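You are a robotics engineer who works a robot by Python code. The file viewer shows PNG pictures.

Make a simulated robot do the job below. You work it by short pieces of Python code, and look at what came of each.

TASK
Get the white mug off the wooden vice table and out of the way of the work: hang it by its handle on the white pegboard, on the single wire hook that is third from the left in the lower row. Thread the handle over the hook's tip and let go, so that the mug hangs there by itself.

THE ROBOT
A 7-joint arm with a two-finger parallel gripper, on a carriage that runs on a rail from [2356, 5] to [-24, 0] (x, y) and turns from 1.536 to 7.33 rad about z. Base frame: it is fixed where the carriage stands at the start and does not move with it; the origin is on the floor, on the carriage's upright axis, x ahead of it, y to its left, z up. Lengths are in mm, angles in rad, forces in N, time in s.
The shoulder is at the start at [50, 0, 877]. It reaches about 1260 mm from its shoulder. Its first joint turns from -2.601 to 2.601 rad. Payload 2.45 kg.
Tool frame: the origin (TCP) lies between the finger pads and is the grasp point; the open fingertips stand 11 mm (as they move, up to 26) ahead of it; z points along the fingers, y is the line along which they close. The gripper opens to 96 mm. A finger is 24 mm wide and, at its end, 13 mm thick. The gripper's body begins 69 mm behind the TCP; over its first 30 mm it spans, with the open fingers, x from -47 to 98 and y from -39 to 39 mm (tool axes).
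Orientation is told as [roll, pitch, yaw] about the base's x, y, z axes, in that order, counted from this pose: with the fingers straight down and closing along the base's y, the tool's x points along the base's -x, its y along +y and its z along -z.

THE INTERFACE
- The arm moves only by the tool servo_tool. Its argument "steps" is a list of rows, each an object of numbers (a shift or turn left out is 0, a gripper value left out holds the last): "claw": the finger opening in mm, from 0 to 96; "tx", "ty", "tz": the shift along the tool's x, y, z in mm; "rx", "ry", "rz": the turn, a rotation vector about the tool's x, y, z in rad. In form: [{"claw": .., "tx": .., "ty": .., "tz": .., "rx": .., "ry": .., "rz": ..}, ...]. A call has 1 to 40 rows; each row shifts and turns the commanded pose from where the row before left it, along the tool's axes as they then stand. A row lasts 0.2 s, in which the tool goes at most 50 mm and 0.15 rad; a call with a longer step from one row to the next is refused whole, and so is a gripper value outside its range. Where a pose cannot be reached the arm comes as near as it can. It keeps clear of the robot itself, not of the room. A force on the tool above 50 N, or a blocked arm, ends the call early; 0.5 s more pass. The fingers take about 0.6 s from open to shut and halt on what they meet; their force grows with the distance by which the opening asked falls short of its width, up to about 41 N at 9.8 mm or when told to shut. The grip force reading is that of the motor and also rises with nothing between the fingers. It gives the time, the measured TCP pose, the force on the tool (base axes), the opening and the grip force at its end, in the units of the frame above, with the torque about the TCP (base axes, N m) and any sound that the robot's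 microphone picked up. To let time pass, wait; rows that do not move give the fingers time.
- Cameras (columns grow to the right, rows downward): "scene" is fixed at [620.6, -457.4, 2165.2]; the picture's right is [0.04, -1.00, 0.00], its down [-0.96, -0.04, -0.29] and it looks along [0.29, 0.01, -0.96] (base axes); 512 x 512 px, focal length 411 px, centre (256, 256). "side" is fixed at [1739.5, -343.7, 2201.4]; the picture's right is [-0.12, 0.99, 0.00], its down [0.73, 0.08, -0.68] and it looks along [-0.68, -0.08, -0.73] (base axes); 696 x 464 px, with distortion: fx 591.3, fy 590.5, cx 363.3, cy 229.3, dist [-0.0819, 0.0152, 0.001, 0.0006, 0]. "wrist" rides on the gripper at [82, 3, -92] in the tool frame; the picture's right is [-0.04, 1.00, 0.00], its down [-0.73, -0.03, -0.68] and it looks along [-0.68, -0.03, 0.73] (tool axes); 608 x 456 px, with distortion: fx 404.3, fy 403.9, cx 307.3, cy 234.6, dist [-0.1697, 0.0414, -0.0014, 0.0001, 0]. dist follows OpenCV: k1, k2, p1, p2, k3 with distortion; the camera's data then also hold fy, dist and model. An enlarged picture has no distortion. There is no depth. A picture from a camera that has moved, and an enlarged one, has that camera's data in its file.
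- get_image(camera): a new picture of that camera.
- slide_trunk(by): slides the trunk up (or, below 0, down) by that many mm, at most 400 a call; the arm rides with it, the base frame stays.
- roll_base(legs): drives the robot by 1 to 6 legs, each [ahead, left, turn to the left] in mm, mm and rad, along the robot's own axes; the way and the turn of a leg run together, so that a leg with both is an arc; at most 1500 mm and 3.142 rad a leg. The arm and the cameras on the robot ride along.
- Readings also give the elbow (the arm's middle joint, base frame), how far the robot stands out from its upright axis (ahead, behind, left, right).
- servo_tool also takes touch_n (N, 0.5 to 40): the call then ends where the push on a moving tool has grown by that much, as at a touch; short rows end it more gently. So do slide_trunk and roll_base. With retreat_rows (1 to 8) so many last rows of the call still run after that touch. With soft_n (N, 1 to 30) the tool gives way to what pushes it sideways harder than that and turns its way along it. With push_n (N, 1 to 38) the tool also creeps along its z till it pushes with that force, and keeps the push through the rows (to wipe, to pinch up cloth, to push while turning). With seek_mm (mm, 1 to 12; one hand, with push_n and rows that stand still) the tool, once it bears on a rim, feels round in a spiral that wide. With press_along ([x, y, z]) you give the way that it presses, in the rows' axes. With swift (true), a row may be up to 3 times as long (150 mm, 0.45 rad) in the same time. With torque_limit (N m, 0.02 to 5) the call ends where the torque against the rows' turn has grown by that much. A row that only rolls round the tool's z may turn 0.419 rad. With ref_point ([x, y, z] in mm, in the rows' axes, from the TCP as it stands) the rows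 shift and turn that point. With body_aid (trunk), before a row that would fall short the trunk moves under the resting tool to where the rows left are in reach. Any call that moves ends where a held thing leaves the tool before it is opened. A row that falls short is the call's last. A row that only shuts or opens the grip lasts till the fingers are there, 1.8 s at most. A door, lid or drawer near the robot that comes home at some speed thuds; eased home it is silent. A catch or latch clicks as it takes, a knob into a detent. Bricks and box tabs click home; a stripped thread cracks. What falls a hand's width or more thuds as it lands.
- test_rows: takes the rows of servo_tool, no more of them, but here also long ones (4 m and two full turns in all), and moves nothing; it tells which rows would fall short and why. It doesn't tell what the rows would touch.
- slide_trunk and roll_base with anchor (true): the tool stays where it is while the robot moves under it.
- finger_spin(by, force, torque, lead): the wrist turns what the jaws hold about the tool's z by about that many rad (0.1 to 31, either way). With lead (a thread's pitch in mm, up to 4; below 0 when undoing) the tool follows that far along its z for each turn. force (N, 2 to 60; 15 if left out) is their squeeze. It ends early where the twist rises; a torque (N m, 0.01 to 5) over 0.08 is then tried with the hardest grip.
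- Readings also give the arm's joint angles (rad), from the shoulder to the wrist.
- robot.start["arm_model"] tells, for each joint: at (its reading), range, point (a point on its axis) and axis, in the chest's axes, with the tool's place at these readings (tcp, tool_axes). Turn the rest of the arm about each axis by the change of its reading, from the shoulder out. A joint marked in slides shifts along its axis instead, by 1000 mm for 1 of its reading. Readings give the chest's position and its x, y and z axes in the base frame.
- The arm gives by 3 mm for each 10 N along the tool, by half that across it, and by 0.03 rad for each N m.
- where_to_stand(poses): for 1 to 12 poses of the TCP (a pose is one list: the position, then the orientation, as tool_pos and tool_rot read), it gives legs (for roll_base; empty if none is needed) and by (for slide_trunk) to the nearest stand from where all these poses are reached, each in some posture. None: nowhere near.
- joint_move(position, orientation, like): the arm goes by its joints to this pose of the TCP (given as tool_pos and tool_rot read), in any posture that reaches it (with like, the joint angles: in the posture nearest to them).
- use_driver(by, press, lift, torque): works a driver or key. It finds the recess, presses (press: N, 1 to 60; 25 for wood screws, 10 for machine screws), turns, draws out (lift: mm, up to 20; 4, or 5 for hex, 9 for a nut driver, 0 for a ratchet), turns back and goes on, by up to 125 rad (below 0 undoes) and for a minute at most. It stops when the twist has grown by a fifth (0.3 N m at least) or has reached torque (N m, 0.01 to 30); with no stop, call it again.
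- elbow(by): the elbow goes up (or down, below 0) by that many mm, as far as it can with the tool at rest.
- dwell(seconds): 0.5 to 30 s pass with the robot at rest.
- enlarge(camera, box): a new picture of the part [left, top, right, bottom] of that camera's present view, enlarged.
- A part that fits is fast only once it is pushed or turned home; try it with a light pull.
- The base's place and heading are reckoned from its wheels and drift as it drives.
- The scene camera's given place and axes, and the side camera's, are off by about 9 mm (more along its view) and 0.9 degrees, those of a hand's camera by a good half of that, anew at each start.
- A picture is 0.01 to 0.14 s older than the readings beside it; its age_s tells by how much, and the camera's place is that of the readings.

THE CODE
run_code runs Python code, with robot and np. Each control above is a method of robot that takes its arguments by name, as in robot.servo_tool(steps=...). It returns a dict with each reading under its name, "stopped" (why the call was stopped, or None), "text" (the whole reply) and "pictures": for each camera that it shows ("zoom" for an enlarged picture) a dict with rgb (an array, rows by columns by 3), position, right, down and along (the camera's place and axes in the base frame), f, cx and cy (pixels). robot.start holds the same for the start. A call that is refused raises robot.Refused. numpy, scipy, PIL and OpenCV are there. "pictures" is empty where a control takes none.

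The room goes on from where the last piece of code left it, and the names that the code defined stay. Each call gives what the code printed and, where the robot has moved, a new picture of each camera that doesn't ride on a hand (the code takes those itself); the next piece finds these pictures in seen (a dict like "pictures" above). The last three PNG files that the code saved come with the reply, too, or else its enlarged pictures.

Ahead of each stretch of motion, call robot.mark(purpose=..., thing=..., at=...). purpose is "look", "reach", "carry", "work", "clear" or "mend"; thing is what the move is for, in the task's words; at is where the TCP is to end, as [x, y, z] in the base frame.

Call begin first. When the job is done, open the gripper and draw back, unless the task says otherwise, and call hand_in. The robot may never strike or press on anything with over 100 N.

Request:
begin()

```text
The code runs in /workdir/runs/start0.
clock: 0.0
tool_pos: [750.4, 129.2, 998.5]
tool_rot: [0.002, -0.006, 0.0]
contact_force: [0.1, 0.0, 0.1]
ft_torque: [0.01, -0.01, 0.03]
grip_width: 96.2
grasp_force: 0.2
joint angles: [-0.183, 2.016, 0.164, 0.164, 0.0, -2.011, 0.183]
elbow: [659.7, 119.1, 1172.6]
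trunk travel left (down, up): [-382.0, 328.0]
robot x, y, heading: [-2.1, 2.9, -0.002]
stands out: [2566.0, 267.0, 274.0, 218.0]
chest position: [0.0, 0.3, 877.1]
chest axes: [[1.0, 0.0, 0.0], [0.0, 1.0, 0.0], [0.0, 0.0, 1.0]]
at 0 s; pictures: scene, side
```

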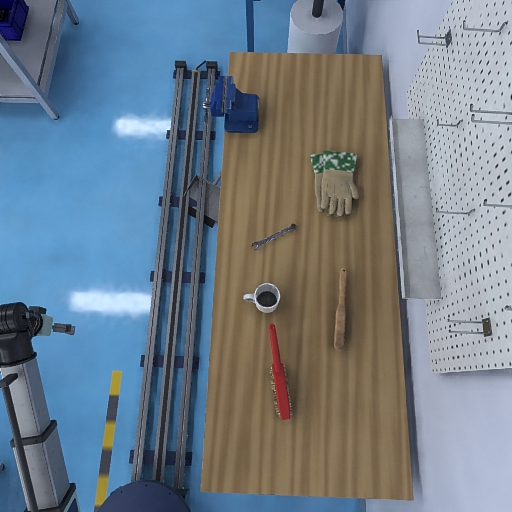

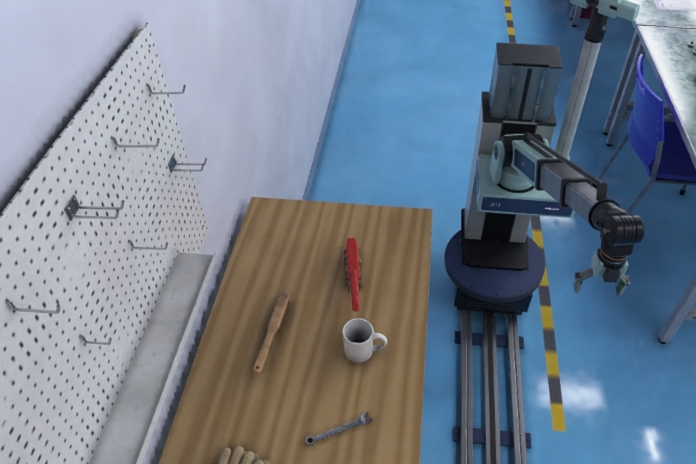

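```python
import json, PIL.Image as I, cv2
s=robot.start
for k,v in s.items():
    if k!='pictures': print(k,v)
for c,p in s['pictures'].items():
    print(c,{k:v for k,v in p.items() if k!='rgb'})
def sv(p,n): I.fromarray(np.asarray(p['rgb']).astype('uint8')).save(n)
z1=robot.enlarge(camera='scene',box=[342,0,512,170])['pictures']['zoom']; sv(z1,'a.png')
print({k:v for k,v in z1.items() if k!='rgb'}, z1['rgb'].shape)
z2=robot.enlarge(camera='side',box=[0,20,350,464])['pictures']['zoom']; sv(z2,'b.png')
w=robot.get_image(camera='wrist')['pictures']['wrist']; sv(w,'c.png')
print({k:v for k,v in w.items() if k!='rgb'})
```

```text
stopped None
text clock: 0.0
tool_pos: [750.4, 129.2, 998.5]
tool_rot: [0.002, -0.006, 0.0]
contact_force: [0.1, 0.0, 0.1]
ft_torque: [0.01, -0.01, 0.03]
grip_width: 96.2
grasp_force: 0.2
joint angles: [-0.183, 2.016, 0.164, 0.164, 0.0, -2.011, 0.183]
elbow: [659.7, 119.1, 1172.6]
trunk travel left (down, up): [-382.0, 328.0]
robot x, y, heading: [-2.1, 2.9, -0.002]
stands out: [2566.0, 267.0, 274.0, 218.0]
chest position: [0.0, 0.3, 877.1]
chest axes: [[1.0, 0.0, 0.0], [0.0, 1.0, 0.0], [0.0, 0.0, 1.0]]
clock 0.0
tool_pos [750.4, 129.2, 998.5]
tool_rot [0.002, -0.006, 0.0]
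contact_force [0.1, 0.0, 0.1]
ft_torque [0.01, -0.01, 0.03]
grip_width 96.2
grasp_force 0.2
joint angles [-0.183, 2.016, 0.164, 0.164, 0.0, -2.011, 0.183]
elbow [659.7, 119.1, 1172.6]
trunk travel left (down, up) [-382.0, 328.0]
robot x, y, heading [-2.1, 2.9, -0.002]
stands out [2566.0, 267.0, 274.0, 218.0]
chest position [0.0, 0.3, 877.1]
chest axes [[1.0, 0.0, 0.0], [0.0, 1.0, 0.0], [0.0, 0.0, 1.0]]
arm_model {'at': [-0.18326, 2.01533, 0.16371, 0.16371, 0.0, -2.00992, 0.18326], 'range': [[-2.56563, 2.56563], [0.66323, 2.40855], [0.0, 0.29671], [0.0, 0.29671], [-2.86234, 2.86234], [-2.00713, 2.00713], [-3.00197, 3.00197]], 'point': [[50.0, 0.0, -130.0], [50.0, 0.0, 0.0], [497.1, 82.8, 216.7], [660.2, 113.1, 295.7], [660.2, 113.1, 295.7], [749.0, 129.5, 338.7], [749.3, 129.6, 273.7]], 'axis': [[0.0, 0.0, -1.0], [0.1822, -0.9833, 0.0], [0.8877, 0.1645, 0.4301], [0.8877, 0.1645, 0.4301], [0.8877, 0.1645, 0.4301], [0.1822, -0.9833, 0.0], [0.0053, 0.0009, -1.0]], 'slides': [False, False, True, True, False, False, False], 'tcp': [750.1, 129.7, 122.1], 'tool_axes': [[-1.0, 0.0001, -0.0053], [0.0001, 1.0, 0.0009], [0.0053, 0.0009, -1.0]]}
scene {'position': array([ 620.6, -457.4, 2165.2]), 'right': array([ 0.0399, -0.9992,  0.    ]), 'down': array([-0.9561, -0.0381, -0.2904]), 'along': array([ 0.2902,  0.0116, -0.9569]), 'f': 411.4, 'cx': 256.0, 'cy': 256.0, 'age_s': 0.016}
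wrist {'position': array([ 666.6,  133.1, 1091.6]), 'right': array([4.080e-02, 9.992e-01, 6.000e-04]), 'down': array([ 0.7293, -0.0302,  0.6834]), 'along': array([ 0.6829, -0.0274, -0.73  ]), 'f': 404.3, 'cx': 307.3, 'cy': 234.6, 'fy': 403.9, 'dist': array([-1.697e-01,  4.140e-02, -1.400e-03,  1.000e-04,  0.000e+00]), 'model': 'radial', 'age_s': 0.04}
side {'position': array([1739.5, -343.7, 2201.4]), 'right': array([-0.1157,  0.9933,  0.    ]), 'down': array([ 0.7257,  0.0845, -0.6828]), 'along': array([-0.6782, -0.079 , -0.7306]), 'f': 591.3, 'cx': 363.3, 'cy': 229.3, 'fy': 590.5, 'dist': array([-0.0819,  0.0152,  0.001 ,  0.0006,  0.    ]), 'model': 'radial', 'age_s': 0.026}
{'position': array([ 620.6, -457.4, 2165.2]), 'right': array([ 0.0399, -0.9992,  0.    ]), 'down': array([-0.9561, -0.0381, -0.2904]), 'along': array([ 0.2902,  0.0116, -0.9569]), 'f': 1239.0, 'cx': -259.0, 'cy': 771.0, 'age_s': 0.016} (512, 512, 3)
{'position': array([ 666.6,  133.1, 1091.6]), 'right': array([4.080e-02, 9.992e-01, 6.000e-04]), 'down': array([ 0.7293, -0.0302,  0.6834]), 'along': array([ 0.6829, -0.0274, -0.73  ]), 'f': 404.3, 'cx': 307.3, 'cy': 234.6, 'fy': 403.9, 'dist': array([-1.697e-01,  4.140e-02, -1.400e-03,  1.000e-04,  0.000e+00]), 'model': 'radial', 'age_s': 0.04}
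at 0 s; pictures: a.png, b.png, c.png
```

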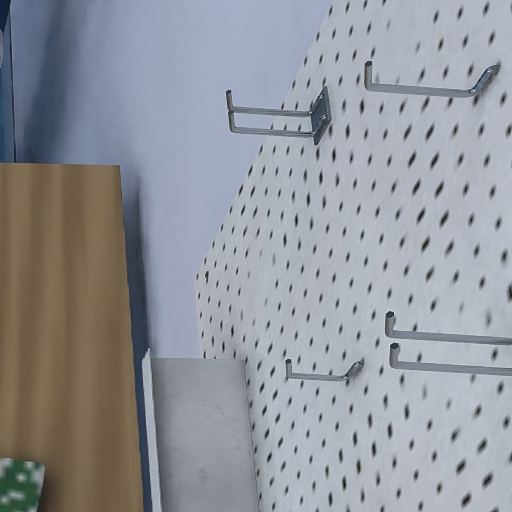

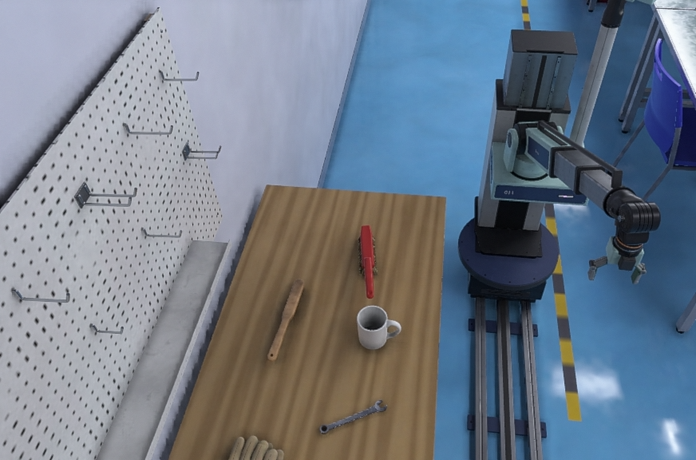

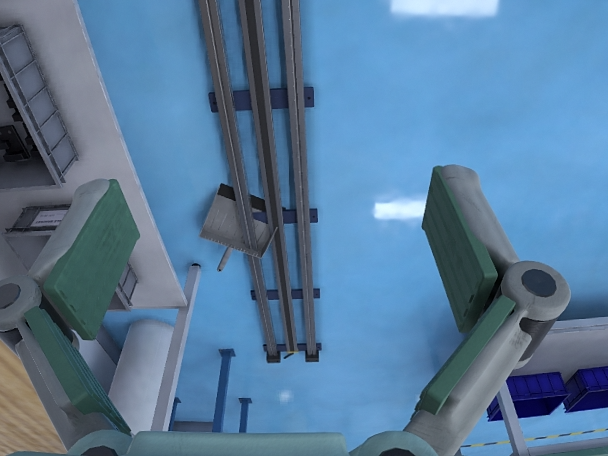

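```python
def zoom(cam,box,n):
    z=robot.enlarge(camera=cam,box=box)['pictures']['zoom']; sv(z,n); print(n,z['rgb'].shape,z['f'],z['cx'],z['cy']); return z
za=zoom('scene',[412,168,498,254],'a.png')
zb=zoom('side',[90,207,206,285],'b.png')
zc=zoom('side',[0,0,330,220],'c.png')
```

```text
a.png (512, 512, 3) 2449.2 -928.7 523.9
b.png (460, 696, 3) 3416.8 1610.0 132.2
c.png (460, 696, 3) 1175.9 758.0 478.2
at 0 s; pictures: a.png, b.png, c.png
```

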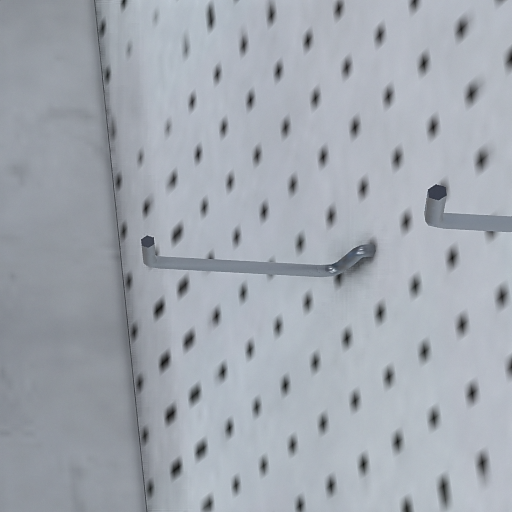

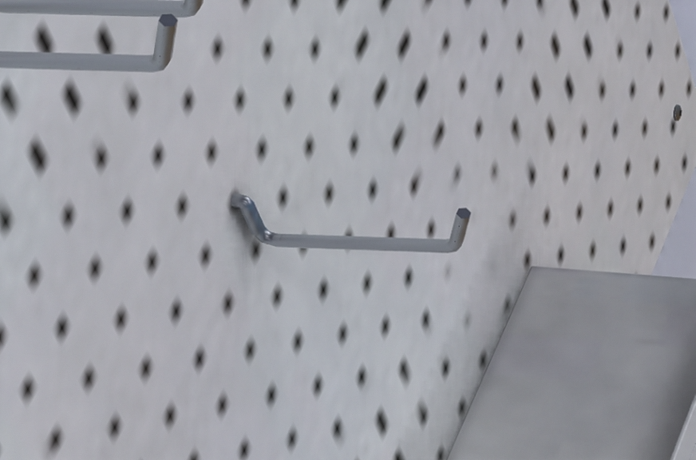

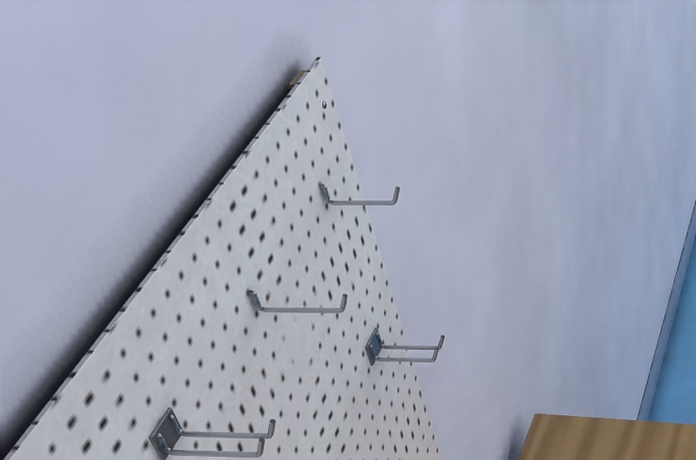

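```python
zm1=zoom('scene',[220,255,306,341],'a.png')
zm2=zoom('side',[305,302,421,380],'b.png')
zc2=zoom('side',[0,190,411,464],'c.png')
```

```text
a.png (512, 512, 3) 2449.2 214.3 6.0
b.png (460, 696, 3) 3447.0 350.0 -424.6
c.png (460, 696, 3) 950.5 612.7 65.7
at 0 s; pictures: a.png, b.png, c.png
```

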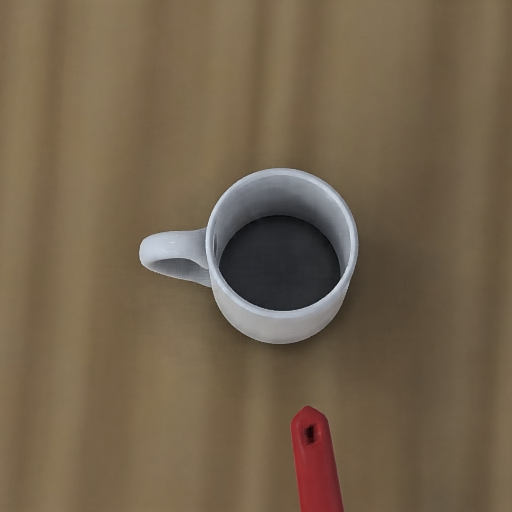

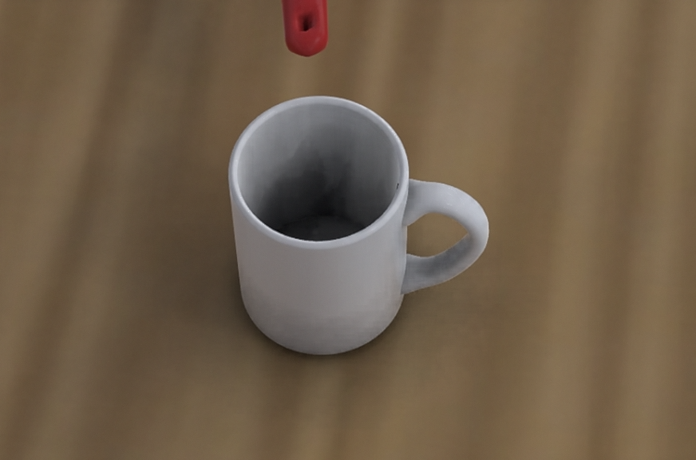

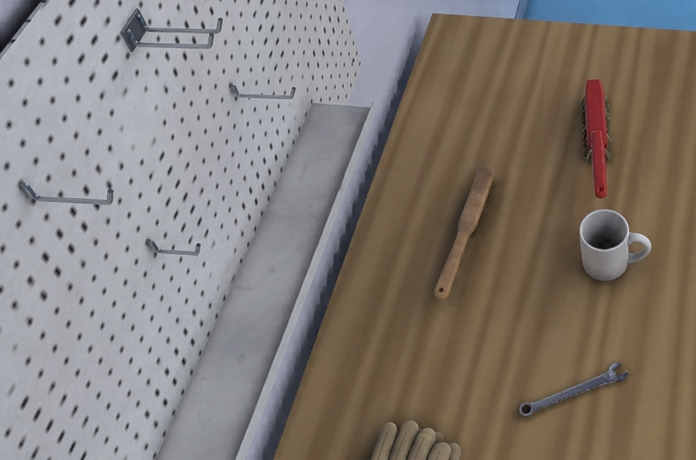

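```python
def ray(p,u,v):
    fy=p.get('fy',p['f'])
    if p.get('dist') is not None and np.any(p.get('dist')):
        K=np.array([[p['f'],0,p['cx']],[0,fy,p['cy']],[0,0,1]])
        x,y=cv2.undistortPoints(np.array([[[u,v]]],float),K,np.array(p['dist']))[0,0]
    else:
        x=(u-p['cx'])/p['f']; y=(v-p['cy'])/fy
    d=np.array(p['along'])+x*np.array(p['right'])+y*np.array(p['down'])
    return np.array(p['position'],float), d/np.linalg.norm(d)
def tri(*rs):
    A=np.zeros((3,3));b=np.zeros(3)
    for o,d in rs:
        M=np.eye(3)-np.outer(d,d);A+=M;b+=M@o
    X=np.linalg.solve(A,b)
    return X.round(1),[round(float(np.linalg.norm(np.cross(X-o,d))),1) for o,d in rs]
def proj(p,X):
    X=np.atleast_2d(X)-np.array(p['position'])
    x=X@p['right']/(X@p['along']); y=X@p['down']/(X@p['along'])
    if p.get('dist') is not None:
        k1,k2,p1,p2,k3=p['dist']; r2=x*x+y*y; k=1+k1*r2+k2*r2*r2+k3*r2**3
        x,y=x*k+2*p1*x*y+p2*(r2+2*x*x), y*k+p1*(r2+2*y*y)+2*p2*x*y
    return np.c_[p['cx']+p['f']*x,p['cy']+p.get('fy',p['f'])*y]
def onz(r,z): o,d=r; return o+d*(z-o[2])/d[2]
S=s['pictures']['scene'];D=s['pictures']['side']
print('tip',tri(ray(za,147.5,241.5),ray(zb,463.5,212.5)))
print('bend',tri(ray(za,150,261),ray(zb,455,245.5)))
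print('root',tri(ray(za,332,271),ray(zb,266,239.5)))
print('board',tri(ray(za,370,249),ray(zb,236,200)))
print('rim c',tri(ray(zm1,282,243),ray(zm2,319,172)))
print('brush hole',tri(ray(zm1,310,433),ray(zm2,306,21)))
for n,a,b in [('low2',(437.5,120),(110,337)),('low4',(448,321),(204,164)),('up2',(471,106),(117,210)),('up1',(464.5,21.5),(57,301)),('up3',(485,200),(158,140)),('tabcorner',(201,491),(432,209)),('tabcorner2',(413,499),(251,197)),('wrench',(293.5,227.5),(309,440)),('wood brush hole',(343,271),(258,369))]:
    print(n,tri(ray(S,*a),ray(D,*b)))
```

```text
tip (array([1001.7, -837. , 1318.9]), [7.4, 7.4])
bend (array([1001.8, -845.1, 1300.8]), [7.8, 7.8])
root (array([1002.3, -915.8, 1295.9]), [8.3, 8.3])
board (array([1002.7, -920.1, 1316.6]), [8.0, 8.0])
rim c (array([ 879.5, -470.6,  876.9]), [12.6, 12.6])
brush hole (array([ 782.1, -489.1,  855.7]), [12.7, 12.7])
low2 (array([1231.2, -860.7, 1319.7]), [5.3, 5.3])
low4 (array([ 752.9, -837.4, 1317.3]), [8.7, 8.7])
up2 (array([1114.5, -826.7, 1526. ]), [3.3, 3.3])
up1 (array([1305.7, -835.3, 1530.6]), [1.3, 1.3])
up3 (array([ 927.5, -827.2, 1525.3]), [5.6, 5.6])
tabcorner (array([ 295.2, -290. ,  773.4]), [14.3, 14.3])
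tabcorner2 (array([ 301. , -923.8,  773.2]), [16.5, 16.5])
wrench (array([1150.5, -559.5,  783.1]), [11.3, 11.3])
wood brush hole (array([ 986.9, -724.8,  815.6]), [12.9, 12.9])
at 0 s; pictures: none, as the robot has not moved
```

```python
zg1=zoom('scene',[0,285,86,371],'a.png')
zg2=zoom('side',[548,228,664,306],'b.png')
zg3=zoom('side',[450,120,696,310],'c.png')
w0=w
```

```text
a.png (512, 512, 3) 2449.2 1524.1 -172.7
b.png (460, 696, 3) 3398.6 -1069.5 8.9
c.png (460, 696, 3) 1389.9 -156.2 265.0
at 0 s; pictures: a.png, b.png, c.png
```

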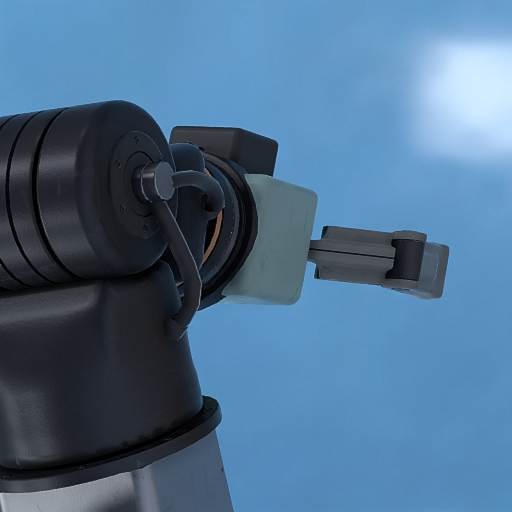

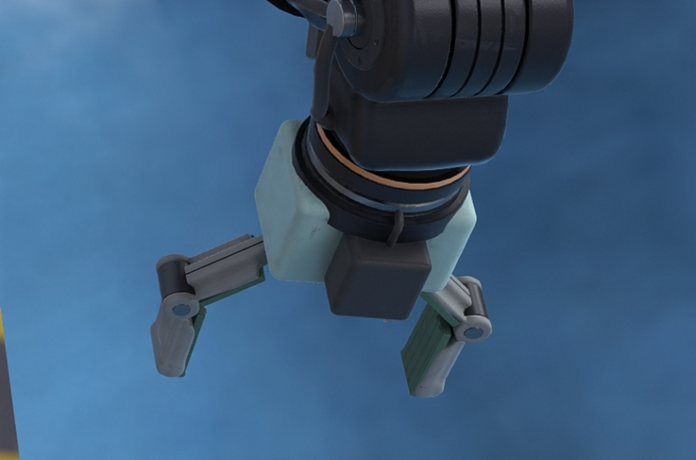

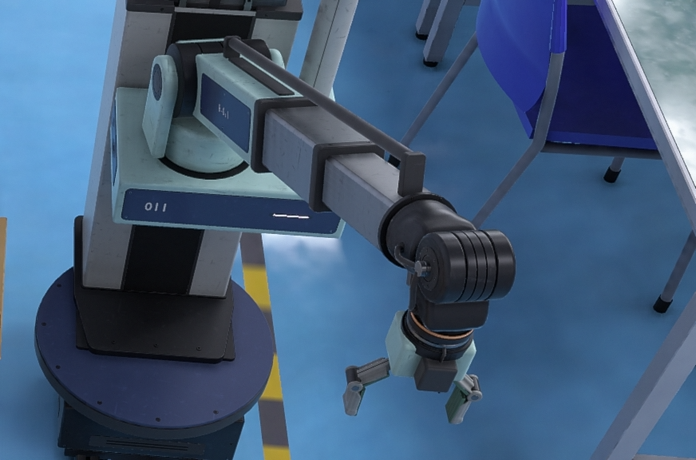

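```python
from scipy.spatial.transform import Rotation as Rot, Slerp
from scipy.optimize import least_squares
R0=np.diag([-1.,1,-1])
def Rof(rpy): return Rot.from_euler('xyz',rpy).as_matrix()@R0
def rpy(R): return Rot.from_matrix(R@R0).as_euler('xyz')
def pose(r): return np.array(r['tool_pos'],float),Rof(r['tool_rot'])
p0,Rs=pose(s)
for t in [(-12,-48,11),(12,-48,11),(-12,48,11),(12,48,11),(0,-61,11),(-12,-54.5,11),(-12,54.5,11)]:
    X=p0+Rs@t; print(t,proj(zg1,X).round(),proj(zg2,X).round(),proj(w0,X).round())
ax=np.array([0.1822,-0.9833,0]);wc=np.array([749.0,129.5,338.7+877.1])
for d in (50,60,70): print(d,proj(zg1,wc+d*ax).round(),proj(zg2,wc+d*ax).round())
print(tri(ray(zg1,164,182),ray(zg2,333,16)))
def toolR(a,n):
    a=np.array(a,float);a/=np.linalg.norm(a);n=np.array(n,float);n-=a*(n@a);n/=np.linalg.norm(n)
    h=np.cross(n,a); return np.c_[h,-n,-a]
Rg=toolR([0,0,1],[-1,0,0]);Rh=toolR([-.707,0.05,.707],[0,1,0])
print(Rg,np.linalg.det(Rg),rpy(Rg),rpy(Rh))
print(robot.where_to_stand(poses=[[841,-470,865,*rpy(Rg)],[956,-835,1280,*rpy(Rh)],[880,-835,1340,*rpy(Rh)]])['text'])
```

```text
(-12, -48, 11) [[413. 215.]] [[130. 358.]] [[174. 235.]]
(12, -48, 11) [[405. 265.]] [[124. 316.]] [[155. 181.]]
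(-12, 48, 11) [[214. 207.]] [[351. 378.]] [[443. 228.]]
(12, 48, 11) [[205. 257.]] [[342. 335.]] [[456. 171.]]
(0, -61, 11) [[436. 241.]] [[ 97. 334.]] [[130. 211.]]
(-12, -54.5, 11) [[427. 215.]] [[115. 357.]] [[157. 236.]]
(-12, 54.5, 11) [[201. 206.]] [[366. 379.]] [[461. 227.]]
50 [[160. 145.]] [[275.   0.]]
60 [[186. 141.]] [[250.   2.]]
70 [[212. 137.]] [[225.   3.]]
(array([ 746.6,  101.2, 1192.1]), [10.6, 10.6])
[[ 0.  1. -0.]
 [ 1. -0. -0.]
 [-0. -0. -1.]] 1.0 [ 0.          0.         -1.57079633] [0.04996593 0.78539816 3.14159265]
legs: [[598.0, 1.2, 0.0]]
by: 300.0
at 0 s; pictures: scene, side
```

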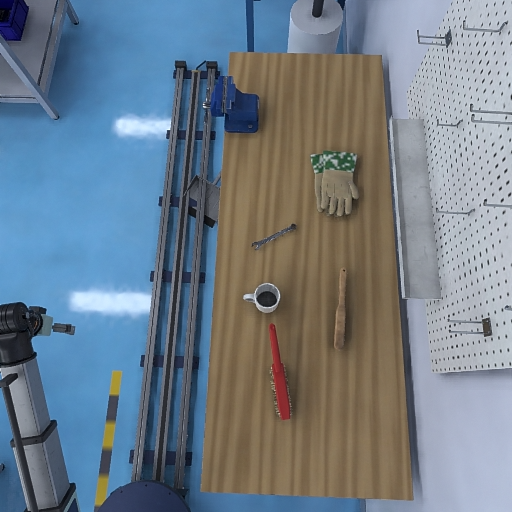

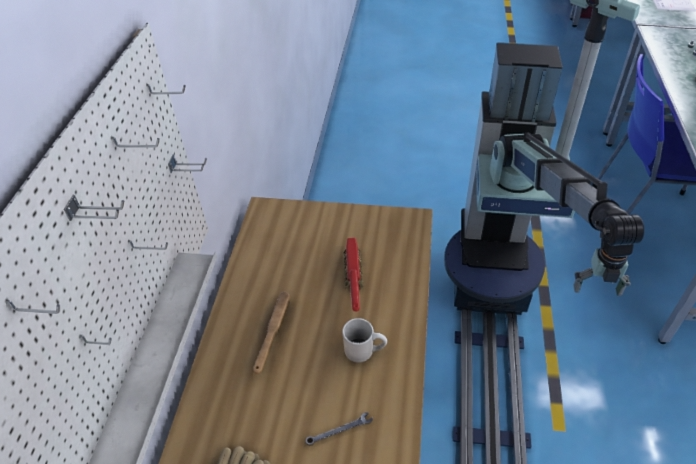

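```python
zw1=zoom('wrist',[0,150,280,360],'a.png')
zw2=zoom('wrist',[328,150,608,360],'b.png')
def crop(p,box,k,n=None):
    im=I.fromarray(np.asarray(p['rgb']).astype('uint8')).crop(box); im=im.resize((im.width*k,im.height*k),I.BICUBIC)
    if n: im.save(n)
    return im
crop(zg2,(130,230,510,410),3,'c.png')
```

```text
a.png (454, 608, 3) 766.3 659.7 181.2
b.png (454, 608, 3) 772.6 -39.7 181.1
at 0 s; pictures: a.png, b.png, c.png
```

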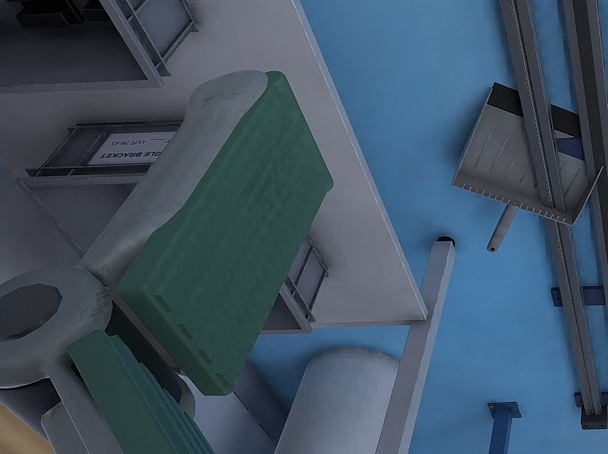

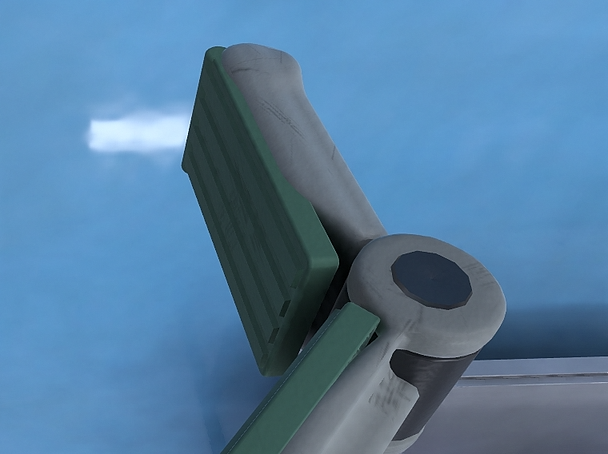

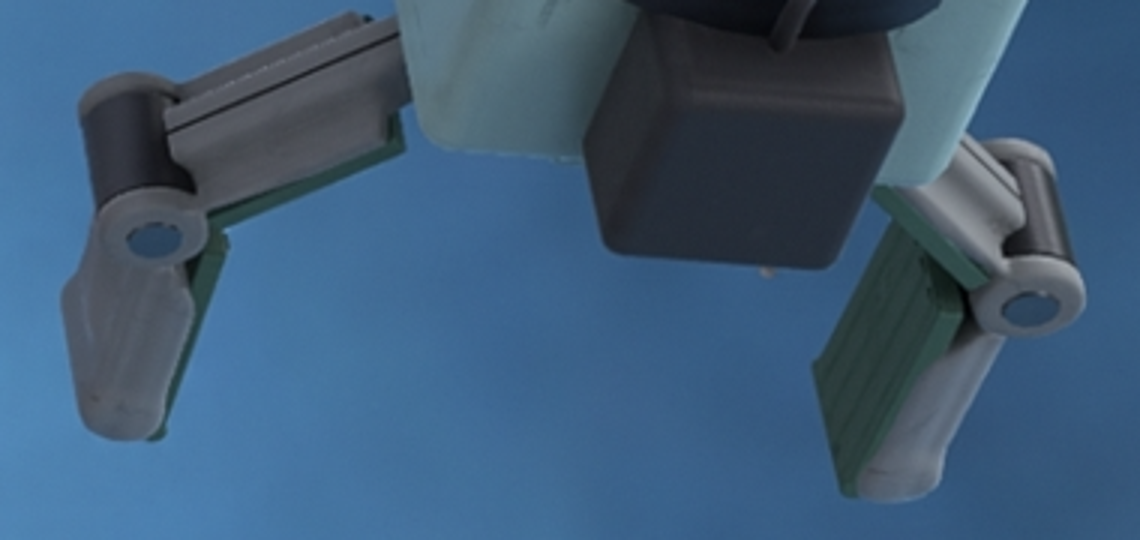

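```python
def zq(cam,box): return robot.enlarge(camera=cam,box=box)['pictures']['zoom']
def pair(ps,n):
    W=sum(p['rgb'].shape[1] for p in ps);H=max(p['rgb'].shape[0] for p in ps)
    im=np.zeros((H,W,3),'uint8');x=0
    for p in ps:
        h,w_=p['rgb'].shape[:2];im[:h,x:x+w_]=p['rgb'];x+=w_
    I.fromarray(im).save(n)
l1=zq('scene',[240,190,360,310]);l2=zq('side',[230,345,400,458]);pair([l1,l2],'a.png')
l3=zq('scene',[420,290,512,382]);l4=zq('side',[105,80,255,180]);pair([l3,l4],'b.png')
l5=zq('scene',[110,345,240,475]);l6=zq('side',[400,325,590,452]);pair([l5,l6],'c.png')
```

```text
at 0 s; pictures: a.png, b.png, c.png
```

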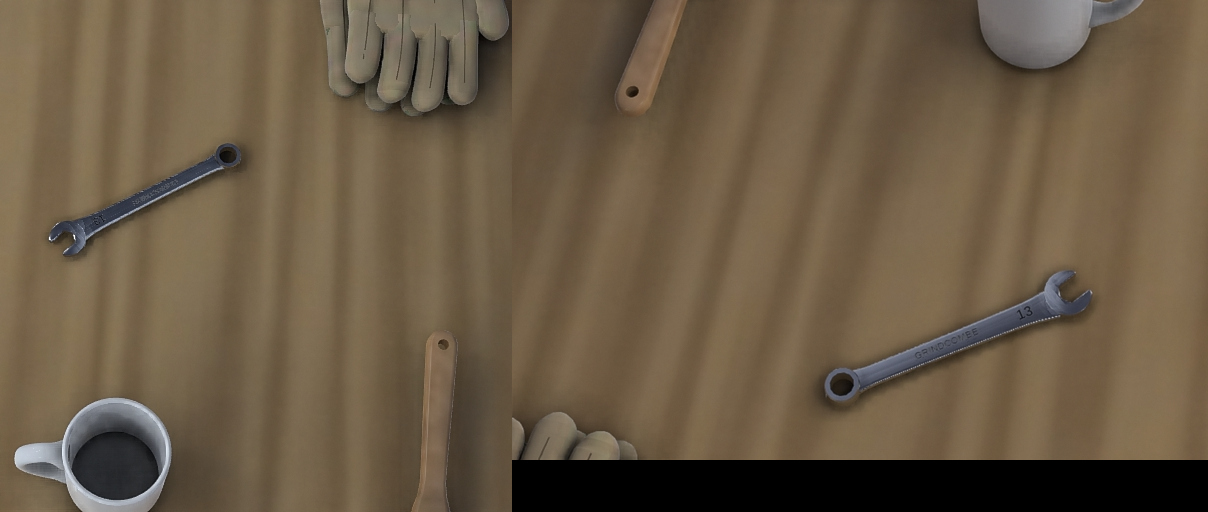

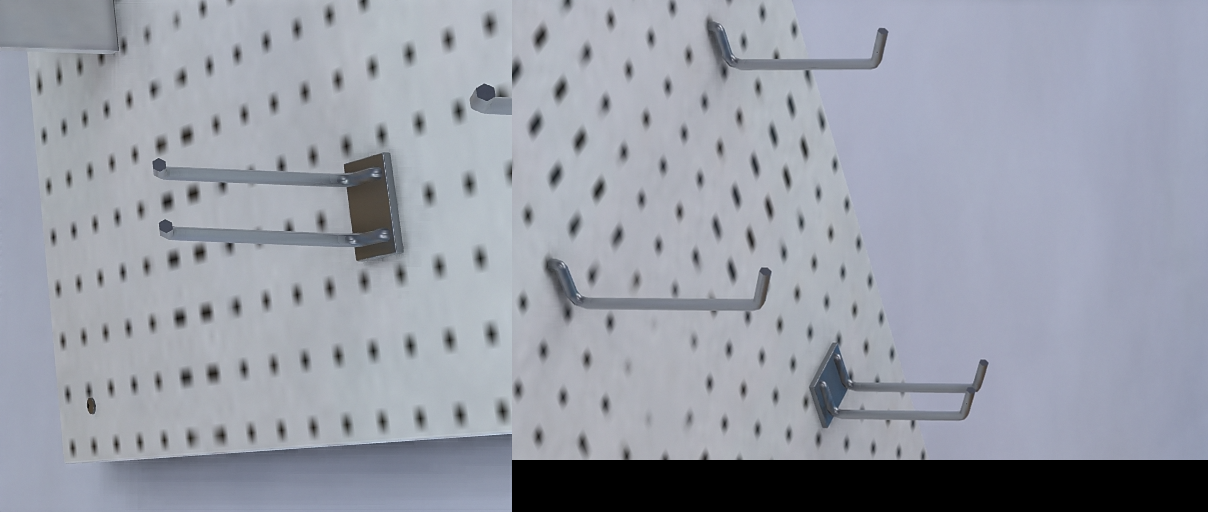

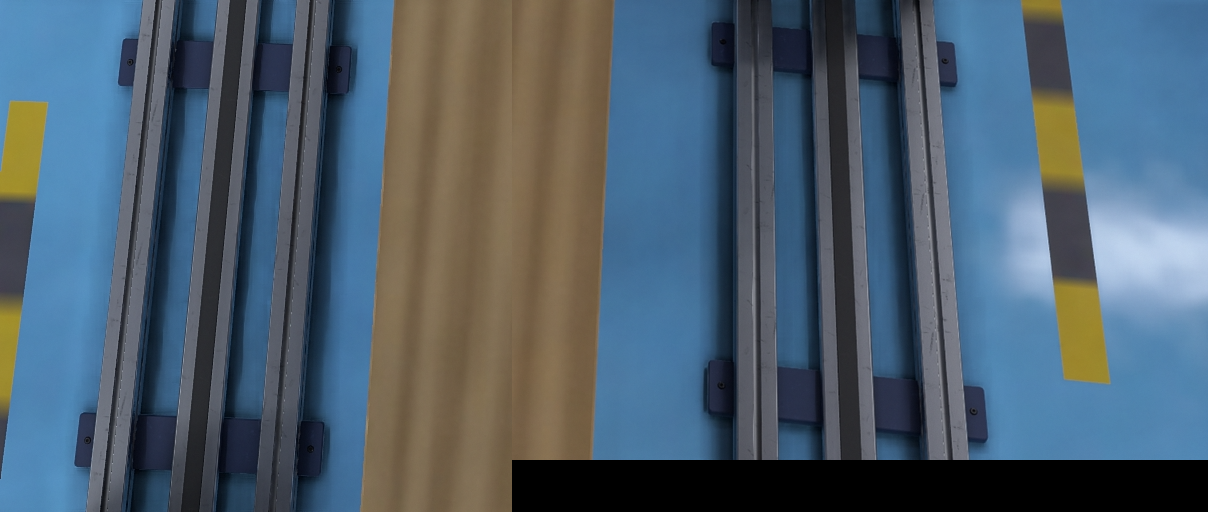

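```python
# observations: (camera name, picture, toolR or None, uv, sigma px)
def o1(p,u,v,sg=1.5): return ('scene',p,None,(u,v),sg)
def o2(p,u,v,sg=1.5): return ('side',p,None,(u,v),sg)
def o3(p,R,u,v,sg=2): return ('wrist',p,R,(u,v),sg)
PT={
'tip':[o1(za,147.5,241.5),o2(zb,463.5,212.5)],
'bend':[o1(za,150,261,3),o2(zb,455,245.5,3)],
'root':[o1(za,332,271,3),o2(zb,266,239.5,3)],
'ring':[o1(l1,228,155.5),o2(l2,842.5-512,384)],
'whole':[o1(l1,443,344),o2(l2,632.5-512,91.5)],
'rhole':[o1(zm1,310,433,3),o2(zm2,306,21,3)],
'd1':[o1(l3,159,164),o2(l4,971-512,389)],
'd2':[o1(l3,166,226),o2(l4,984-512,362)],
'u4':[o1(l3,485,92),o2(l4,883-512,31)],
'u3':[o1(za,437,191.5),o2(l4,766-512,271)],
'b1':[o1(l5,130.5,62),o2(l6,973.5-512,412)],
'b2':[o1(l5,339,69),o2(l6,721.5-512,386)],
'b3':[o1(l5,88,440),o2(l6,945-512,61.5)],
'b4':[o1(l5,310.5,449),o2(l6,723-512,42)],
'y1':[o1(l5,10,100.5),o2(l6,1110.5-512,383.5)],
'y2':[o1(l5,48,102),o2(l6,1064-512,379)],
'tc1':[o1(S,201,491,1),o2(D,432,209,1)],
'tc2':[o1(S,413,499,1),o2(D,251,197,1)],
}
# tool points: (function of g=(pw,ztip,zbase)), tool pose, observation
TP=[]
def padc(sx,sy,tip): return lambda g:np.array([sx*g[0],sy*48.1,g[1] if tip else g[2]])
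for f_,o in [(padc(1,-1,1),o3(zw1,Rs,281,71,3)),(padc(-1,-1,1),o3(zw1,Rs,334,185,3)),(padc(-1,-1,0),o3(zw1,Rs,228,397,4)),(padc(1,-1,0),o3(zw1,Rs,140,290,5)),
 (padc(1,1,1),o3(zw2,Rs,207,46,3)),(padc(-1,1,1),o3(zw2,Rs,181,166,3)),(padc(-1,1,0),o3(zw2,Rs,263,376,4)),(padc(1,1,0),o3(zw2,Rs,310,261,5)),
 (padc(-1,-1,1),o2(zg2,184.3,376.7,2)),(padc(-1,-1,0),o2(zg2,206.3,308.7,2)),(padc(-1,1,1),o2(zg2,411,395.7,2)),(padc(1,1,1),o2(zg2,400.3,352.3,2)),(padc(-1,1,0),o2(zg2,444,327.3,3)),
 (lambda g:np.array([0,-60,g[1]]),o1(zg1,446,273,3))]:
    TP.append((f_,(p0,Rs),o))
CI={'scene':0,'side':6,'wrist':12}
def corr(name,p,R,c):
    k=c[CI[name]:CI[name]+6];rv,t=k[:3],k[3:]
    if name=='wrist': rv=R@rv;t=R@t
    M=Rot.from_rotvec(rv).as_matrix();q=dict(p)
    for a in('right','down','along'): q[a]=M@np.array(p[a])
    q['position']=np.array(p['position'])+t;return q
def extra(P):
    return [P['y1'][2]/2,P['y2'][2]/2,(P['b1'][2]-P['b2'][2])/1,(P['b1'][2]-P['b3'][2])/1,(P['b1'][2]-P['b4'][2])/1,(P['tc1'][2]-P['tc2'][2])/1,
      ((P['b1'][1]+P['b2'][1])/2-2)/3,((P['b3'][1]+P['b4'][1])/2-1)/3,(P['u3'][2]-P['u4'][2])/1.5]
def BA(show=True):
    global C,P,G
    names=list(PT);x0=np.r_[np.zeros(18),11.5,11,-28,np.concatenate([tri(*[ray(o[1],*o[3]) for o in PT[n]])[0] for n in names])]
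    def res(x):
        c=x[:18];g=x[18:21];P={n:x[21+3*i:24+3*i] for i,n in enumerate(names)};r=[]
        for n in names:
            for o in PT[n]: r+=list((proj(corr(o[0],o[1],o[2],c),P[n])[0]-o[3])/o[4])
        for f_,(p,R),o in TP: r+=list((proj(corr(o[0],o[1],o[2],c),p+R@f_(g))[0]-o[3])/o[4])
        r+=list(c/np.array([.012]*3+[10]*3+[.012]*3+[10]*3+[.007]*3+[6]*3))+[(g[0]-11.5)/1,(g[1]-11)/.7]+extra(P)
        return np.array(r)
    so=least_squares(res,x0,x_scale='jac');x=so.x;C=x[:18];G=x[18:21];P={n:x[21+3*i:24+3*i] for i,n in enumerate(names)}
    sd=np.sqrt(np.diag(np.linalg.inv(so.jac.T@so.jac)))
    if show:
        print('cost',so.cost,len(so.fun),len(x),'max',np.abs(so.fun).max(),np.abs(so.fun).argmax());print(C.reshape(3,6).round(4),G.round(1))
        for i,n in enumerate(names): print(n,P[n].round(1),sd[21+3*i:24+3*i].round(1))
np.set_printoptions(suppress=True,linewidth=150)
BA()
c1=lambda p:corr('scene',p,None,C);c2=lambda p:corr('side',p,None,C);c3=lambda p,R:corr('wrist',p,R,C)
print('rim c',tri(ray(c1(zm1),282,243),ray(c2(zm2),319,172)))
```

```text
cost 18.22059572598699 129 75 max 1.8762368474350808 91
[[  0.01    -0.0064  -0.0016   5.9431  -4.6037  -2.5339]
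 [ -0.0171   0.0086   0.003   -4.3461   4.8238 -11.9619]
 [ -0.0081   0.0077   0.0006  -6.6197   8.6171   4.6328]] [ 11.7  10.9 -32.6]
tip [1005.2 -833.  1335.3] [4.6 4.2 3.2]
bend [1005.3 -840.9 1317.7] [4.7 4.2 3.4]
root [1005.7 -910.2 1313.1] [5.  4.5 3.6]
ring [1153.9 -558.8  825.1] [3.9 3.2 3.7]
whole [ 991.5 -723.4  857.8] [4.4 3.3 3.8]
rhole [ 792.6 -492.9  891. ] [3.4 2.5 3.7]
d1 [ 763.9 -833.8 1336.3] [4.5 4.1 3.2]
d2 [ 741.9 -834.2 1335.8] [4.5 4.1 3.2]
u4 [ 753.5 -833.8 1537.9] [4.6 4.5 3.2]
u3 [ 930.1 -823.  1538.2] [4.7 4.4 3.1]
b1 [716.5 137.5  10. ] [4.3 2.4 4.7]
b2 [ 717.7 -132.9   10.1] [4.7 2.3 4.7]
b3 [271.8 135.7  10. ] [5.1 2.5 4.7]
b4 [ 272.7 -134.9   10. ] [5.4 2.5 4.7]
y1 [662.8 290.5   0. ] [4.3 2.6 1.9]
y2 [663.  240.9  -0.1] [4.3 2.5 1.9]
tc1 [ 322.8 -300.7  819. ] [4.2 3.3 5.9]
tc2 [ 327.2 -913.8  819. ] [6.2 4.7 5.9]
rim c (array([ 887.5, -474.8,  910.7]), [0.2, 0.2])
at 0 s; pictures: none, as the robot has not moved
```

```python
crop(zm1,(125,150,375,360),4,'a.png');crop(zm2,(380,160,510,310),6,'b.png')
def draw(p,curves,n,k=2,box=None):
    im=np.asarray(p['rgb']).astype('uint8');b=box or (0,0,im.shape[1],im.shape[0])
    im=cv2.resize(im[b[1]:b[3],b[0]:b[2]],None,fx=k,fy=k,interpolation=cv2.INTER_CUBIC)
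    for cu in curves:
        for u,v in proj(p,cu):
            if abs(u)<1e4 and abs(v)<1e4: cv2.circle(im,(int((u-b[0])*k),int((v-b[1])*k)),1,(255,0,0),-1)
    if n: I.fromarray(im).save(n)
    return im
th=np.linspace(0,2*np.pi,60)
def circ(c,r): return np.array(c)+np.c_[r*np.cos(th),r*np.sin(th),0*th]
mc=np.array([887.5,-474.8,910.7])
print([np.linalg.norm(onz(ray(c1(zm1),*q),909.5)[:2]-mc[:2]) for q in [(206,243),(358,243),(282,168),(282,318)]])
print([np.linalg.norm(onz(ray(c2(zm2),*q),909.5)[:2]-mc[:2]) for q in [(229,172),(409,172),(319,96),(319,248)]])
print(tri(ray(c1(zm1),139.5,252),ray(c2(zm2),489,230)))
draw(c2(zm2),[circ(mc,39.8),circ(mc,35.5),circ(mc-[0,0,92],39.8)],'c.png',3,(200,70,520,380));
```

```text
[np.float64(39.31987506333571), np.float64(39.714047155214196), np.float64(40.318652425683815), np.float64(38.99557764065333)]
[np.float64(39.50964577191915), np.float64(39.855351240125124), np.float64(41.24521163603872), np.float64(38.25489343732752)]
(array([ 887. , -399.3,  876.4]), [0.2, 0.2])
at 0 s; pictures: a.png, b.png, c.png
```

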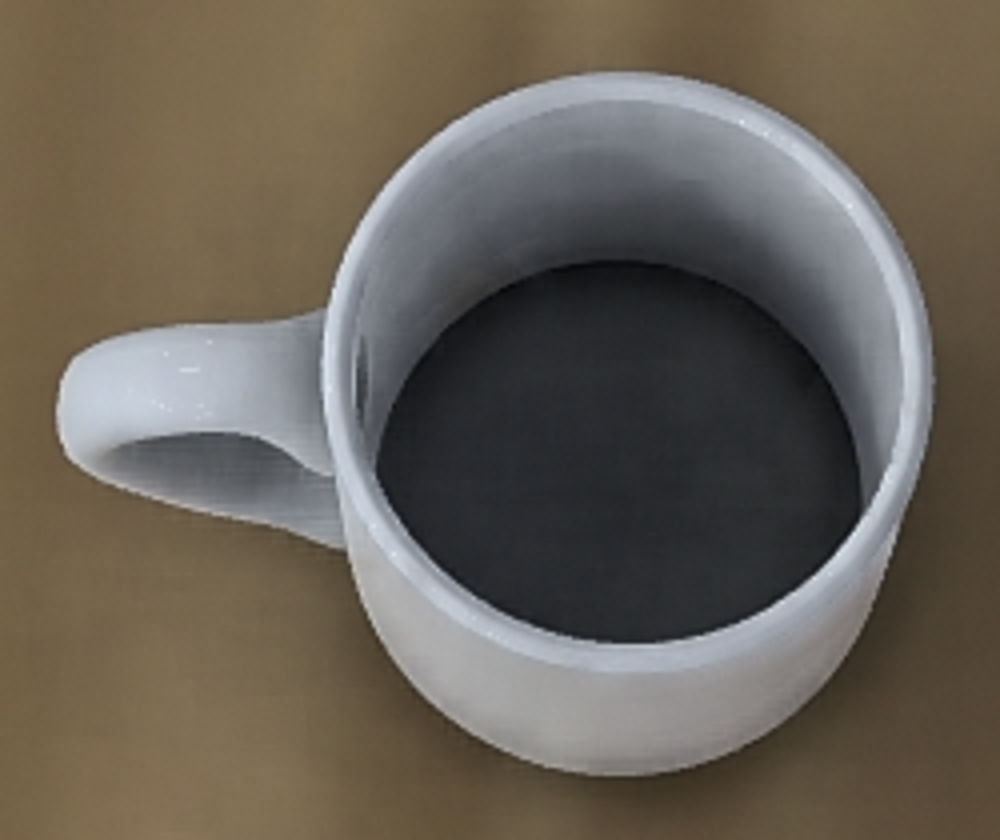

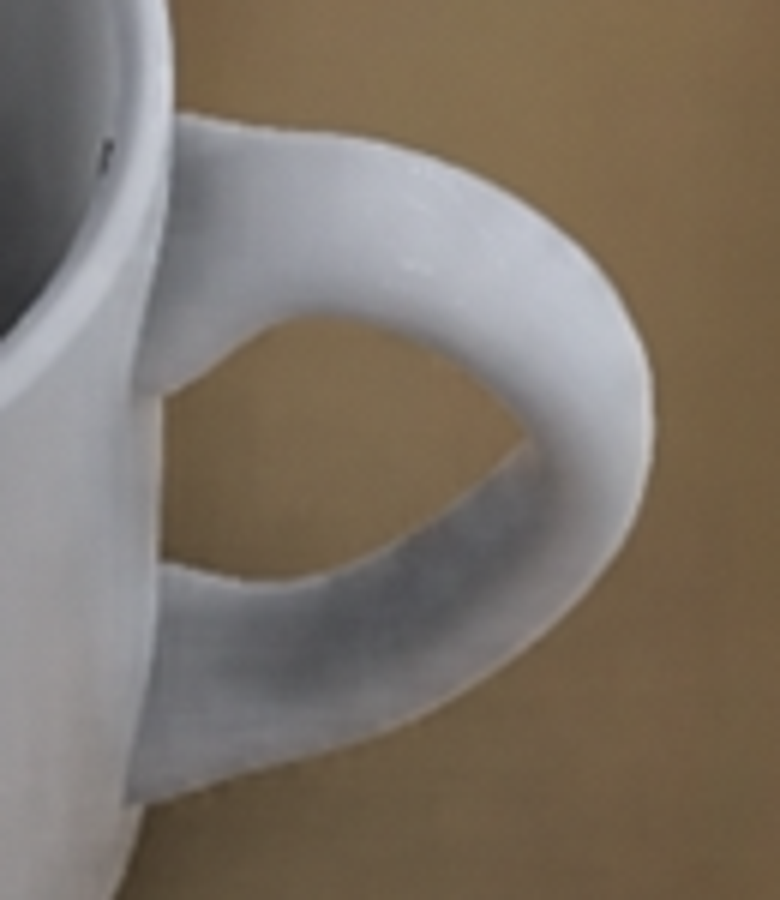

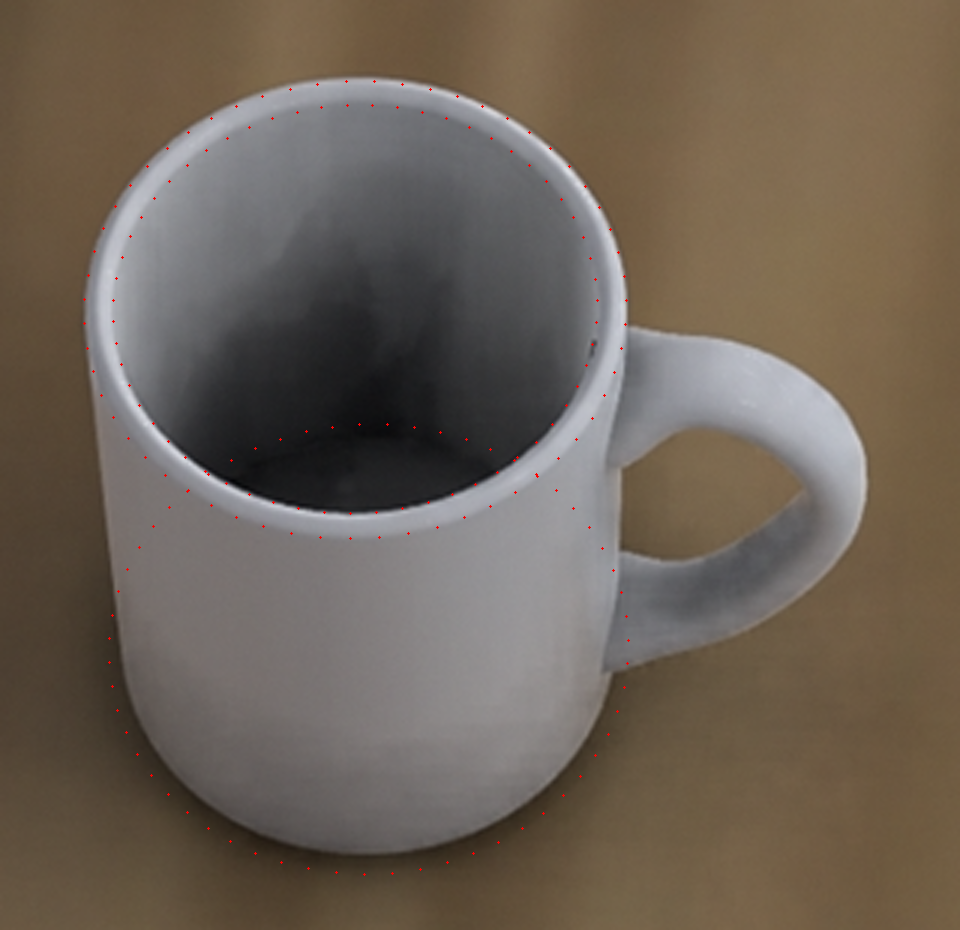

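```python
HC=[]
for u,v in [(160,250),(300,222),(420,243),(520,305),(585,390),(590,470),(540,545),(450,610),(350,655),(250,678),(150,685)]:
    o,d=ray(c2(zm2),380+u/6,160+v/6);X=o+d*(887.3-o[0])/d[0];HC.append([X[1]-mc[1],X[2]-mc[2]])
HC=np.array(HC);print(HC.round(1))
from scipy.interpolate import splprep,splev
tck,_=splprep(HC.T,s=2);uu=np.linspace(0,1,80);HL=np.array(splev(uu,tck)).T;T=np.array(splev(uu,tck,der=1)).T;T/=np.linalg.norm(T,axis=1)[:,None];N=np.c_[T[:,1],-T[:,0]]
Wc=HL+N*(4+2.4)
com=np.array([4,-50.]);dd=np.linalg.norm(Wc-com,axis=1)
for i in range(8,50,3): print(Wc[i].round(1),dd[i].round(1),np.degrees(np.arctan2(*(Wc[i]-com))).round(0))
def ik(p,R,bx,tz):
    w=np.array(p)-216.6*R[:,2]-np.array([50+bx,0,tz]);L=np.linalg.norm(w);u=w/L
    q1=-np.arctan2(u[1],u[0]);el=np.arcsin(u[2]);z=R[:,2]
    a0=np.cross(u,[0,0,1.]);a0/=np.linalg.norm(a0)
    a6=np.cross(z,u);a6/=np.linalg.norm(a6);q6=-np.arccos(u@z)
    q5=np.arctan2(np.cross(a0,a6)@u,a0@a6)
    q7=np.arctan2(np.cross(-a6,R[:,1])@z,-a6@R[:,1])
    return np.array([q1,el+np.pi/2,L,q5,q6,q7]).round(2)
print(ik(p0,Rs,0,877))
for bx in (250,350,450):
    print(bx,ik([850,-475,975],Rg,bx,877),ik([850,-475,900],Rg,bx,877))
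    for t in (45,60,70):
        Rh=toolR([-np.sin(np.radians(t)),0.05,np.cos(np.radians(t))],[0,1,0]);print('   ',t,ik([960,-820,1280],Rh,bx,1180))
```

```text
[[ 39.  -17.3]
 [ 49.3 -11.9]
 [ 58.2 -13.2]
 [ 65.7 -20.2]
 [ 70.6 -30.7]
 [ 71.1 -41.3]
 [ 67.4 -52.1]
 [ 60.7 -62.2]
 [ 53.2 -69.7]
 [ 45.6 -74.2]
 [ 38.  -76.5]]
[ 49.8 -18.4] 55.7 55.0
[ 52.  -18.4] 57.5 57.0
[ 54.1 -18.9] 59.0 58.0
[ 56.2 -19.9] 60.2 60.0
[ 58.2 -21.5] 61.2 62.0
[ 60.1 -23.5] 62.0 65.0
[ 61.7 -25.9] 62.5 67.0
[ 62.9 -28.7] 62.7 70.0
[ 63.9 -31.6] 62.6 73.0
[ 64.5 -34.8] 62.3 76.0
[ 64.7 -38. ] 61.8 79.0
[ 64.4 -41.2] 61.1 82.0
[ 63.8 -44.4] 60.1 85.0
[ 62.9 -47.5] 58.9 88.0
[ -0.18   2.01 787.17   0.    -2.01   0.18]
250 [  0.71   1.98 791.9    0.    -1.98   0.86] [  0.71   1.89 765.2    0.    -1.89   0.86]
    45 [  1.01   1.83 987.85   0.63  -1.35   2.16]
    60 [  1.04   1.79 959.95   0.88  -1.2    2.05]
    70 [  1.06   1.76 945.33   1.08  -1.12   1.96]
350 [  0.81   2.02 726.02   0.    -2.02   0.76] [  0.81   1.92 696.8    0.    -1.92   0.76]
    45 [  1.1    1.84 940.45   0.66  -1.41   2.1 ]
    60 [  1.14   1.8  914.87   0.92  -1.28   2.  ]
    70 [  1.16   1.77 901.28   1.11  -1.21   1.92]
450 [  0.94   2.06 668.65   0.    -2.06   0.64] [  0.94   1.96 636.81   0.    -1.96   0.64]
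    45 [  1.21   1.86 901.69   0.7   -1.48   2.03]
    60 [  1.25   1.81 878.89   0.96  -1.37   1.95]
    70 [  1.26   1.77 866.58   1.14  -1.31   1.88]
at 0 s; pictures: none, as the robot has not moved
```

```python
def rows_from(p,R,ps,Rl,claws=None):
    rows=[]
    for i,(q,Q) in enumerate(zip(ps,Rl)):
        t=R.T@(q-p);r=Rot.from_matrix(R.T@Q).as_rotvec()
        row=dict(zip(('tx','ty','tz','rx','ry','rz'),map(float,np.r_[t,r])))
        if claws is not None and claws[i] is not None: row['claw']=float(claws[i])
        rows.append(row);p,R=q,Q
    return rows
def ease(n): 
    t=np.arange(1,n+1)/n;return t*t*(3-2*t)
def bez(cp,e):
    from math import comb
    cp=np.array(cp,float);m=len(cp)-1
    return sum(comb(m,i)*((1-e)**(m-i)*e**i)[:,None]*cp[i] for i in range(m+1))
def slerp(Ra,Rb,e): return list(Slerp([0,1],Rot.from_matrix([Ra,Rb]))(np.clip(e,0,1)).as_matrix())
robot.mark(purpose='reach',thing='white mug',at=[851,-475,903])
r=robot.roll_base(legs=[[250,0,0]]);print(r['text'])
p,R=pose(r);e=ease(22)
goal=np.array([851,-474.8,965.])
ps=bez([p,(p+goal)/2+[70,-18,-12],goal],e);Rl=slerp(R,Rg,e)
rows=rows_from(p,R,ps,Rl,[None]*8+[26]+[None]*13)
print([ik(a,b,250,877)[4] for a,b in zip(ps,Rl)])
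t=robot.test_rows(steps=rows);print(t['text'])
```

```text
clock: 2.0
tool_pos: [1001.9, 129.5, 998.5]
tool_rot: [0.002, -0.006, -0.001]
contact_force: [-1.0, -0.3, 0.0]
ft_torque: [-0.01, 0.02, -0.03]
grip_width: 96.2
grasp_force: 0.0
joint angles: [-0.183, 2.016, 0.164, 0.164, 0.0, -2.011, 0.183]
elbow: [914.5, 112.6, 1172.3]
trunk travel left (down, up): [-382.0, 328.0]
robot x, y, heading: [251.2, -1.1, -0.001]
stands out: [2314.0, 487.0, 274.0, 219.0]
chest position: [252.2, 0.3, 877.7]
chest axes: [[1.0, -0.0015, 0.0], [0.0015, 1.0, 0.0], [0.0, 0.0, 1.0]]
[np.float64(-2.01), np.float64(-2.01), np.float64(-2.01), np.float64(-2.01), np.float64(-2.01), np.float64(-2.01), np.float64(-2.01), np.float64(-2.01), np.float64(-2.0), np.float64(-2.0), np.float64(-2.0), np.float64(-2.0), np.float64(-1.99), np.float64(-1.99), np.float64(-1.98), np.float64(-1.98), np.float64(-1.98), np.float64(-1.97), np.float64(-1.97), np.float64(-1.97), np.float64(-1.97), np.float64(-1.97)]
every row is in reach
at 2 s; pictures: scene, side
```

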